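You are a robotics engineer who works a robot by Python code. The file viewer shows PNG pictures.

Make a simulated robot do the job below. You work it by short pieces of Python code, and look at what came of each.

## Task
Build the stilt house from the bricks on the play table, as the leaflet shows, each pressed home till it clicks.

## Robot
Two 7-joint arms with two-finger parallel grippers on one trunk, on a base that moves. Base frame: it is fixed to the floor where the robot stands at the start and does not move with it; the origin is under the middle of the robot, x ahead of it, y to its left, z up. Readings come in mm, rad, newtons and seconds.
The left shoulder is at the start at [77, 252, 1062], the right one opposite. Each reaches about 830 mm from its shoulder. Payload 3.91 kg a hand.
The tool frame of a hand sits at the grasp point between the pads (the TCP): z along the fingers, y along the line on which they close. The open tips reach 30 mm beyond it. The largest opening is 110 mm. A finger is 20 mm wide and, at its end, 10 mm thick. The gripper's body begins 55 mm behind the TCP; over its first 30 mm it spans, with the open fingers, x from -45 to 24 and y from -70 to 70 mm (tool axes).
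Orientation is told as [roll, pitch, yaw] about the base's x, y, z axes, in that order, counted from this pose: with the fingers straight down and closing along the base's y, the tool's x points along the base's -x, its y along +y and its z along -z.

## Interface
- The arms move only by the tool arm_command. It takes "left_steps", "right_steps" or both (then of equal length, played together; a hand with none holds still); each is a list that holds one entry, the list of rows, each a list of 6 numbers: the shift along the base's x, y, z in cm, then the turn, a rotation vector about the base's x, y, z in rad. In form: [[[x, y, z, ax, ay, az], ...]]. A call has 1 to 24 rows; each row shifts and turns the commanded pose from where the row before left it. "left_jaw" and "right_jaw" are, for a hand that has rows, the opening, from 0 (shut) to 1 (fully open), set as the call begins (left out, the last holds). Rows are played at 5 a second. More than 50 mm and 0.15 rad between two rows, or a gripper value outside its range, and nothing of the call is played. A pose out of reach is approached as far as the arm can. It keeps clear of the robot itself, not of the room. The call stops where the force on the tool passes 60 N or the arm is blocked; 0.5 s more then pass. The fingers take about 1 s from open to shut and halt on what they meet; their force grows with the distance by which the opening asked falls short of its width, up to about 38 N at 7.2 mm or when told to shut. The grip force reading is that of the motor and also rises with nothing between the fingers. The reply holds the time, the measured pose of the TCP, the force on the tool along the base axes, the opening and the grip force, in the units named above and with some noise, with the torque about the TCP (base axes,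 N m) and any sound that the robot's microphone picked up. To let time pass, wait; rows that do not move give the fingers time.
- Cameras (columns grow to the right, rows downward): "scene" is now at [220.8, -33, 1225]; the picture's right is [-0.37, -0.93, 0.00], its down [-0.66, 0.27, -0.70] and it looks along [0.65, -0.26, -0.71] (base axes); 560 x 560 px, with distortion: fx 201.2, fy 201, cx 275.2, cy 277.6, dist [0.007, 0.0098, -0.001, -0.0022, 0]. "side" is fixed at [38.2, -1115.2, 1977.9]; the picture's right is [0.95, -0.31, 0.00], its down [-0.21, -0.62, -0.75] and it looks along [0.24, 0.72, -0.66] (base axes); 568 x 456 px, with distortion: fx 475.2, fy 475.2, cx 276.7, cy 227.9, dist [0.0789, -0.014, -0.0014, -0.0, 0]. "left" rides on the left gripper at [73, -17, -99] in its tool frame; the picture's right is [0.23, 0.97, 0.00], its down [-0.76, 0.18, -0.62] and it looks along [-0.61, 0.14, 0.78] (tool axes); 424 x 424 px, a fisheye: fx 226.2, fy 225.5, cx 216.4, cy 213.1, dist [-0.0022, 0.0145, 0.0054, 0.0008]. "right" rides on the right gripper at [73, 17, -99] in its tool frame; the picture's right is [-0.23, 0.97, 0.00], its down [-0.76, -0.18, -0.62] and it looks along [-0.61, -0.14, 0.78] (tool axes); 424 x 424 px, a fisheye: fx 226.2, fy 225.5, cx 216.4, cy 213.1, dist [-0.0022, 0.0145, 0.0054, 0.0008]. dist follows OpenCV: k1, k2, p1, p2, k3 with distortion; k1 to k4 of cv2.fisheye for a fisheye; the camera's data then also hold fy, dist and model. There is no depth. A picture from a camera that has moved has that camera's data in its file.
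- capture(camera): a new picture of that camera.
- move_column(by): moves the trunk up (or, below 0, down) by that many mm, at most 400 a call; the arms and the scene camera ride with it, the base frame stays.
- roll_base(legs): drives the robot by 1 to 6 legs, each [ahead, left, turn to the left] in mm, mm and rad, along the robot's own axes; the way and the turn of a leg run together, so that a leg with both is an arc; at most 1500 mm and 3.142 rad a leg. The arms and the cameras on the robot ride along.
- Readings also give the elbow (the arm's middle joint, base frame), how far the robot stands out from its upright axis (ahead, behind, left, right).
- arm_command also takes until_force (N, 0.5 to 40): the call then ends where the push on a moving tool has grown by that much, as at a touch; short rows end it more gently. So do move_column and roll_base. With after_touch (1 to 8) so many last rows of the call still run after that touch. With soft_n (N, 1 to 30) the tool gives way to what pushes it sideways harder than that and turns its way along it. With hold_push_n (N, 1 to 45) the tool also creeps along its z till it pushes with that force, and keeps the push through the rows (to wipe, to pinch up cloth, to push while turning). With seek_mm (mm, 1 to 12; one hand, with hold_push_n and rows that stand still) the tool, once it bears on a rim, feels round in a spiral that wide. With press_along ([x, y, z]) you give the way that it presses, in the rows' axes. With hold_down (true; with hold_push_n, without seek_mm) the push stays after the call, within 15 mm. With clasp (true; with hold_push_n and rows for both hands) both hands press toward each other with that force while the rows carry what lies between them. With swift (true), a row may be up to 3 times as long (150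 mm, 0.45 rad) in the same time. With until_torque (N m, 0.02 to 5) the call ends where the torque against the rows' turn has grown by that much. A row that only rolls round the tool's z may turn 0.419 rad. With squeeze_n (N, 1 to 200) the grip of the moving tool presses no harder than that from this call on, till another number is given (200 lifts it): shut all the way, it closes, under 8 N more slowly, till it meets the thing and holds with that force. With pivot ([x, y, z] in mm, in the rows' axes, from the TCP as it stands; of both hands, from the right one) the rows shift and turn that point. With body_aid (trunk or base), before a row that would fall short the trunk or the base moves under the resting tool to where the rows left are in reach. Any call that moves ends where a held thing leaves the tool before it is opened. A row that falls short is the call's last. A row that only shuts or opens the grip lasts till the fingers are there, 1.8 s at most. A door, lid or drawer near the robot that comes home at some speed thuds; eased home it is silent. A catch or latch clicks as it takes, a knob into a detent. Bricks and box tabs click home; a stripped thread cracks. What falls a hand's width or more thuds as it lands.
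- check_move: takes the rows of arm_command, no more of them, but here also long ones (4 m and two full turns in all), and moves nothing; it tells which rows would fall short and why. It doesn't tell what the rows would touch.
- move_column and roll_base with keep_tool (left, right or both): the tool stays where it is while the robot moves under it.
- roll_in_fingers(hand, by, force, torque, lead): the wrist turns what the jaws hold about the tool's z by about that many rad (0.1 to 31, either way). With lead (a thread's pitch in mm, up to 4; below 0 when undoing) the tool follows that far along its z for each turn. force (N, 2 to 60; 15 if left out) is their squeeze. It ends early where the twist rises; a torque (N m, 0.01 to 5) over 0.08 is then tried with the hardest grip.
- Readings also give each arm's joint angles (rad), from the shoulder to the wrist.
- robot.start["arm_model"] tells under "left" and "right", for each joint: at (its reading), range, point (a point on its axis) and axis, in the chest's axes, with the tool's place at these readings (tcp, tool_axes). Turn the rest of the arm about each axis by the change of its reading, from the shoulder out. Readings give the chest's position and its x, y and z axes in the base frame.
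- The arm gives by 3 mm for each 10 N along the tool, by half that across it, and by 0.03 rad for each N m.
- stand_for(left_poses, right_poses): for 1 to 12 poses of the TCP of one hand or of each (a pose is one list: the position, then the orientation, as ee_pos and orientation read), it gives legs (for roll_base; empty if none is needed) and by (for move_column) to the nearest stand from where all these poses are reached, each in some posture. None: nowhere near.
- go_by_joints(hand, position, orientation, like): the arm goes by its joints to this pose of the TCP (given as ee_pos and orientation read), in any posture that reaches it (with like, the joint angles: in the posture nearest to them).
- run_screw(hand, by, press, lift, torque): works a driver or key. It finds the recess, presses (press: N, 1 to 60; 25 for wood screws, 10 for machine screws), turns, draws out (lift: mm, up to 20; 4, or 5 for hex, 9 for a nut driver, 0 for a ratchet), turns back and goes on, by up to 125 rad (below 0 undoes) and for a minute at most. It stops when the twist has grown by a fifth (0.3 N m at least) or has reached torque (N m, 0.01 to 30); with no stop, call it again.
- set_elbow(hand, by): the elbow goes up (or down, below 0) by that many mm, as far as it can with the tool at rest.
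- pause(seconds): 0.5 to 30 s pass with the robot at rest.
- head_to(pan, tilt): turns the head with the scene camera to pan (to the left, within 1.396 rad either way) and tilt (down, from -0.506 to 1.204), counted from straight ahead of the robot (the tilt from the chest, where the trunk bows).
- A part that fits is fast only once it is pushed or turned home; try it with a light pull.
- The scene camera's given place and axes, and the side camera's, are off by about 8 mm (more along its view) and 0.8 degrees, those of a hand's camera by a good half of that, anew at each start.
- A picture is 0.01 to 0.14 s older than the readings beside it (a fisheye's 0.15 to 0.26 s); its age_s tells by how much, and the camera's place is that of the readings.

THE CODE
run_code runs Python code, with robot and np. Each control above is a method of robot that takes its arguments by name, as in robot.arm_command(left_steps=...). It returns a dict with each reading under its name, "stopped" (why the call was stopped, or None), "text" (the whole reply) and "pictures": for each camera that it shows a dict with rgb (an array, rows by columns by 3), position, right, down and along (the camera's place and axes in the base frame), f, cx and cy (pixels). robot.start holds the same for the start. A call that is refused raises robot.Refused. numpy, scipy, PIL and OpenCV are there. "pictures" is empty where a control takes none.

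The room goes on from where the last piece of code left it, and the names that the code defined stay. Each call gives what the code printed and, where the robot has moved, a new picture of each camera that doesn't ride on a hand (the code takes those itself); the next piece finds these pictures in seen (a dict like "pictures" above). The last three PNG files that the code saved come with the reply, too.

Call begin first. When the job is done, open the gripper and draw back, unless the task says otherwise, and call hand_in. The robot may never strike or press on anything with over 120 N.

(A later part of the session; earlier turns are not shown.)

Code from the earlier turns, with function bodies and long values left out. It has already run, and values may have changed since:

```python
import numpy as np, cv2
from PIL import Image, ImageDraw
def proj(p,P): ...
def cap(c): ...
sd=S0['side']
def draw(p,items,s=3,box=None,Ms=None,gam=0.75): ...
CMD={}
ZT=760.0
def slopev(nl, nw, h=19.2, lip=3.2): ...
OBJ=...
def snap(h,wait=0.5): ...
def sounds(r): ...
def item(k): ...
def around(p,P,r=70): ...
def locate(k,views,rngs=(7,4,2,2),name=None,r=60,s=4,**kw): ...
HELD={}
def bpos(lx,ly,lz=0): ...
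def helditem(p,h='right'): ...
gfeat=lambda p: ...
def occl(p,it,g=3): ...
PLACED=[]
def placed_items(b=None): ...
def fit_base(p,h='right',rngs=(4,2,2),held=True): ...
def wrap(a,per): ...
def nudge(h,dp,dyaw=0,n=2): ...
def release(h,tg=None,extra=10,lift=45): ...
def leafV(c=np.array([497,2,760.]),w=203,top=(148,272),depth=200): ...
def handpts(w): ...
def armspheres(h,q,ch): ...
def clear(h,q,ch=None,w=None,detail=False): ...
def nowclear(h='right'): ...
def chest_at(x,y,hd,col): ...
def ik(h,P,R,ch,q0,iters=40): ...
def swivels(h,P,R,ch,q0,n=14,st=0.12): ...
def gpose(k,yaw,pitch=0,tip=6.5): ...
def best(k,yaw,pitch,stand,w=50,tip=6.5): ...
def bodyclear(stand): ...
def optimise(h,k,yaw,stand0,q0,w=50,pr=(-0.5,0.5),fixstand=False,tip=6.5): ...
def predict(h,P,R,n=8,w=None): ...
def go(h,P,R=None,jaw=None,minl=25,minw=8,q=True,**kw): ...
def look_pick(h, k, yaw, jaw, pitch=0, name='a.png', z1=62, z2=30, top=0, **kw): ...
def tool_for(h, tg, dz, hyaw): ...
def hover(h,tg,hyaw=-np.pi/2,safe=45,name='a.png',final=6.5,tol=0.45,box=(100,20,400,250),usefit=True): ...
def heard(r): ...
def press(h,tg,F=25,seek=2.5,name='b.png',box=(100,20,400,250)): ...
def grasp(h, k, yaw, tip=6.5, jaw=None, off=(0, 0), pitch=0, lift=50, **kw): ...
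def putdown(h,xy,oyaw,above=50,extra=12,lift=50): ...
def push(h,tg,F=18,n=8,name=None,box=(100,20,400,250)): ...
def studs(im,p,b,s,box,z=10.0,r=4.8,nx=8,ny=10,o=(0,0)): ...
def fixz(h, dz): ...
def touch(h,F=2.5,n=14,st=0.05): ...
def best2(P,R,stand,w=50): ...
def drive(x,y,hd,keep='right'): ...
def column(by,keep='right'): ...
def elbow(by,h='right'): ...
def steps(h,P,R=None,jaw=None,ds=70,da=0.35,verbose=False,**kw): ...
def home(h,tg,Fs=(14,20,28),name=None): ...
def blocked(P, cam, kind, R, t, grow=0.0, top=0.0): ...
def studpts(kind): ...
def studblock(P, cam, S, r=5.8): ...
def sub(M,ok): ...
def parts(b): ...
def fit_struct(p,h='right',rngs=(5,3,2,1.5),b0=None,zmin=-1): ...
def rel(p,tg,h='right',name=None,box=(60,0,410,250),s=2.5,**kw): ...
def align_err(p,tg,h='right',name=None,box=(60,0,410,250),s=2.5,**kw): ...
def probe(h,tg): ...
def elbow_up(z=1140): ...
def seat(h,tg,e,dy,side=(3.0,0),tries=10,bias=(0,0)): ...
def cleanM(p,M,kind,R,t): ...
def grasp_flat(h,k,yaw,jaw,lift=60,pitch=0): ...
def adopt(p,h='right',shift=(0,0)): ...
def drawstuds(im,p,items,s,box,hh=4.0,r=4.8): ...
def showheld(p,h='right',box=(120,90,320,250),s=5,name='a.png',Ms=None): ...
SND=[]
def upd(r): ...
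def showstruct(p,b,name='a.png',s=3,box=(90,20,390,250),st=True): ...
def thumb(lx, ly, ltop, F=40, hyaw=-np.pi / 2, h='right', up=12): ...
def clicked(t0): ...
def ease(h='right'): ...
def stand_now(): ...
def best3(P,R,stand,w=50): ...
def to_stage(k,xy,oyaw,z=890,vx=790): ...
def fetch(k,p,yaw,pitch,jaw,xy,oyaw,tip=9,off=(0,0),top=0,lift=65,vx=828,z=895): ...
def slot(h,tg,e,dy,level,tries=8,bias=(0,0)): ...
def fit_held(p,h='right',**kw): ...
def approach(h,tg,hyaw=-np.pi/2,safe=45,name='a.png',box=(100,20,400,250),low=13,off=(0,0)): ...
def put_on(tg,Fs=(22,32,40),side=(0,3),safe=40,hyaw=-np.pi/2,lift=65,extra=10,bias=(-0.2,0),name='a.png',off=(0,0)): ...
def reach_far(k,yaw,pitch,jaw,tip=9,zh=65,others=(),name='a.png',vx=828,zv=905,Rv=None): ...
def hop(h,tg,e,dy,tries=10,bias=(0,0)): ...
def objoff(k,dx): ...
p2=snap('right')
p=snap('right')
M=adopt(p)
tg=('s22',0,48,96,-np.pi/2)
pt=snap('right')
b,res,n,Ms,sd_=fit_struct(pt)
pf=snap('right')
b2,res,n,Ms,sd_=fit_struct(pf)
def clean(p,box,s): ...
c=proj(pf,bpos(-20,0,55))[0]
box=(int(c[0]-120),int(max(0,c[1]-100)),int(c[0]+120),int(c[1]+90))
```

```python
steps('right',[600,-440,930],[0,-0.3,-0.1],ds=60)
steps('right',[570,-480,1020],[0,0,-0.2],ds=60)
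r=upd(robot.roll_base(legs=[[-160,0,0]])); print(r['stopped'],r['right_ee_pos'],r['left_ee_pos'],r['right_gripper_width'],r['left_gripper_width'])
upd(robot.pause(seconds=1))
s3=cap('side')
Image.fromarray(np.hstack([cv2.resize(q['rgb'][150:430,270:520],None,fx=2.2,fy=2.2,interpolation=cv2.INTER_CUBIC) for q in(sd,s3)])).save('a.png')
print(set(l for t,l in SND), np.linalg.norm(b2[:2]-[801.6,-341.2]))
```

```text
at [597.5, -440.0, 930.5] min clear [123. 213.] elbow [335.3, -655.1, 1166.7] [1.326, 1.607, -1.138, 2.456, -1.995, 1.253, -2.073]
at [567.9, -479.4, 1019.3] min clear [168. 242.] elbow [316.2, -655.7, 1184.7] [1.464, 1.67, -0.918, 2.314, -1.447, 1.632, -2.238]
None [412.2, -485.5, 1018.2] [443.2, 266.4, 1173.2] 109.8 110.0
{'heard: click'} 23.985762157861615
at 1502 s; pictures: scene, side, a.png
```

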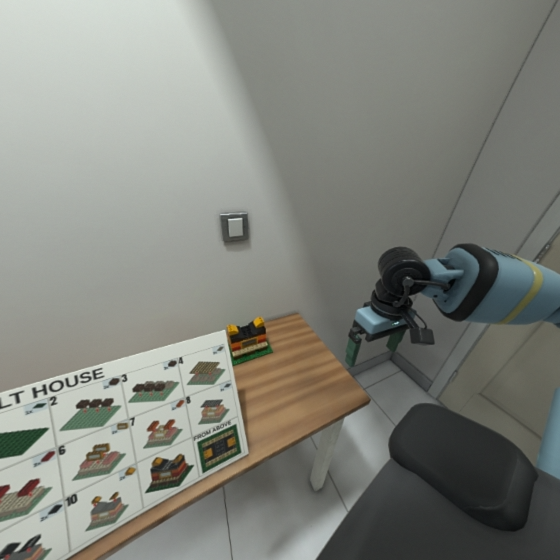

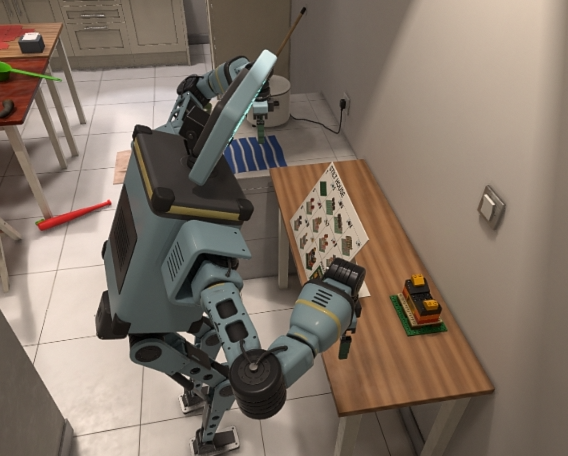

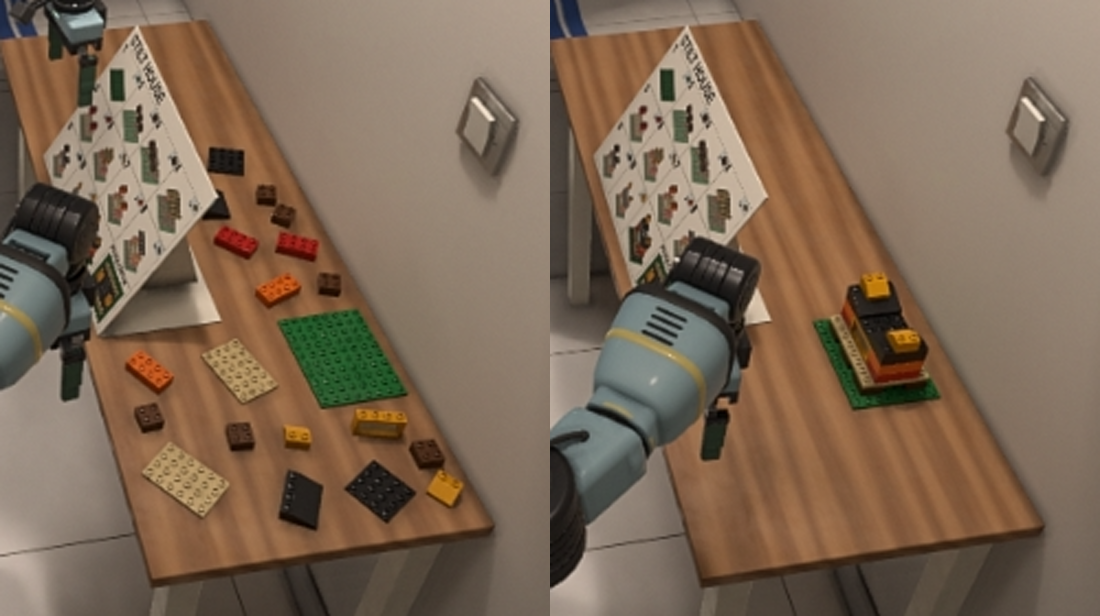

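Request:
hand_in()

```text
Handed in.
```

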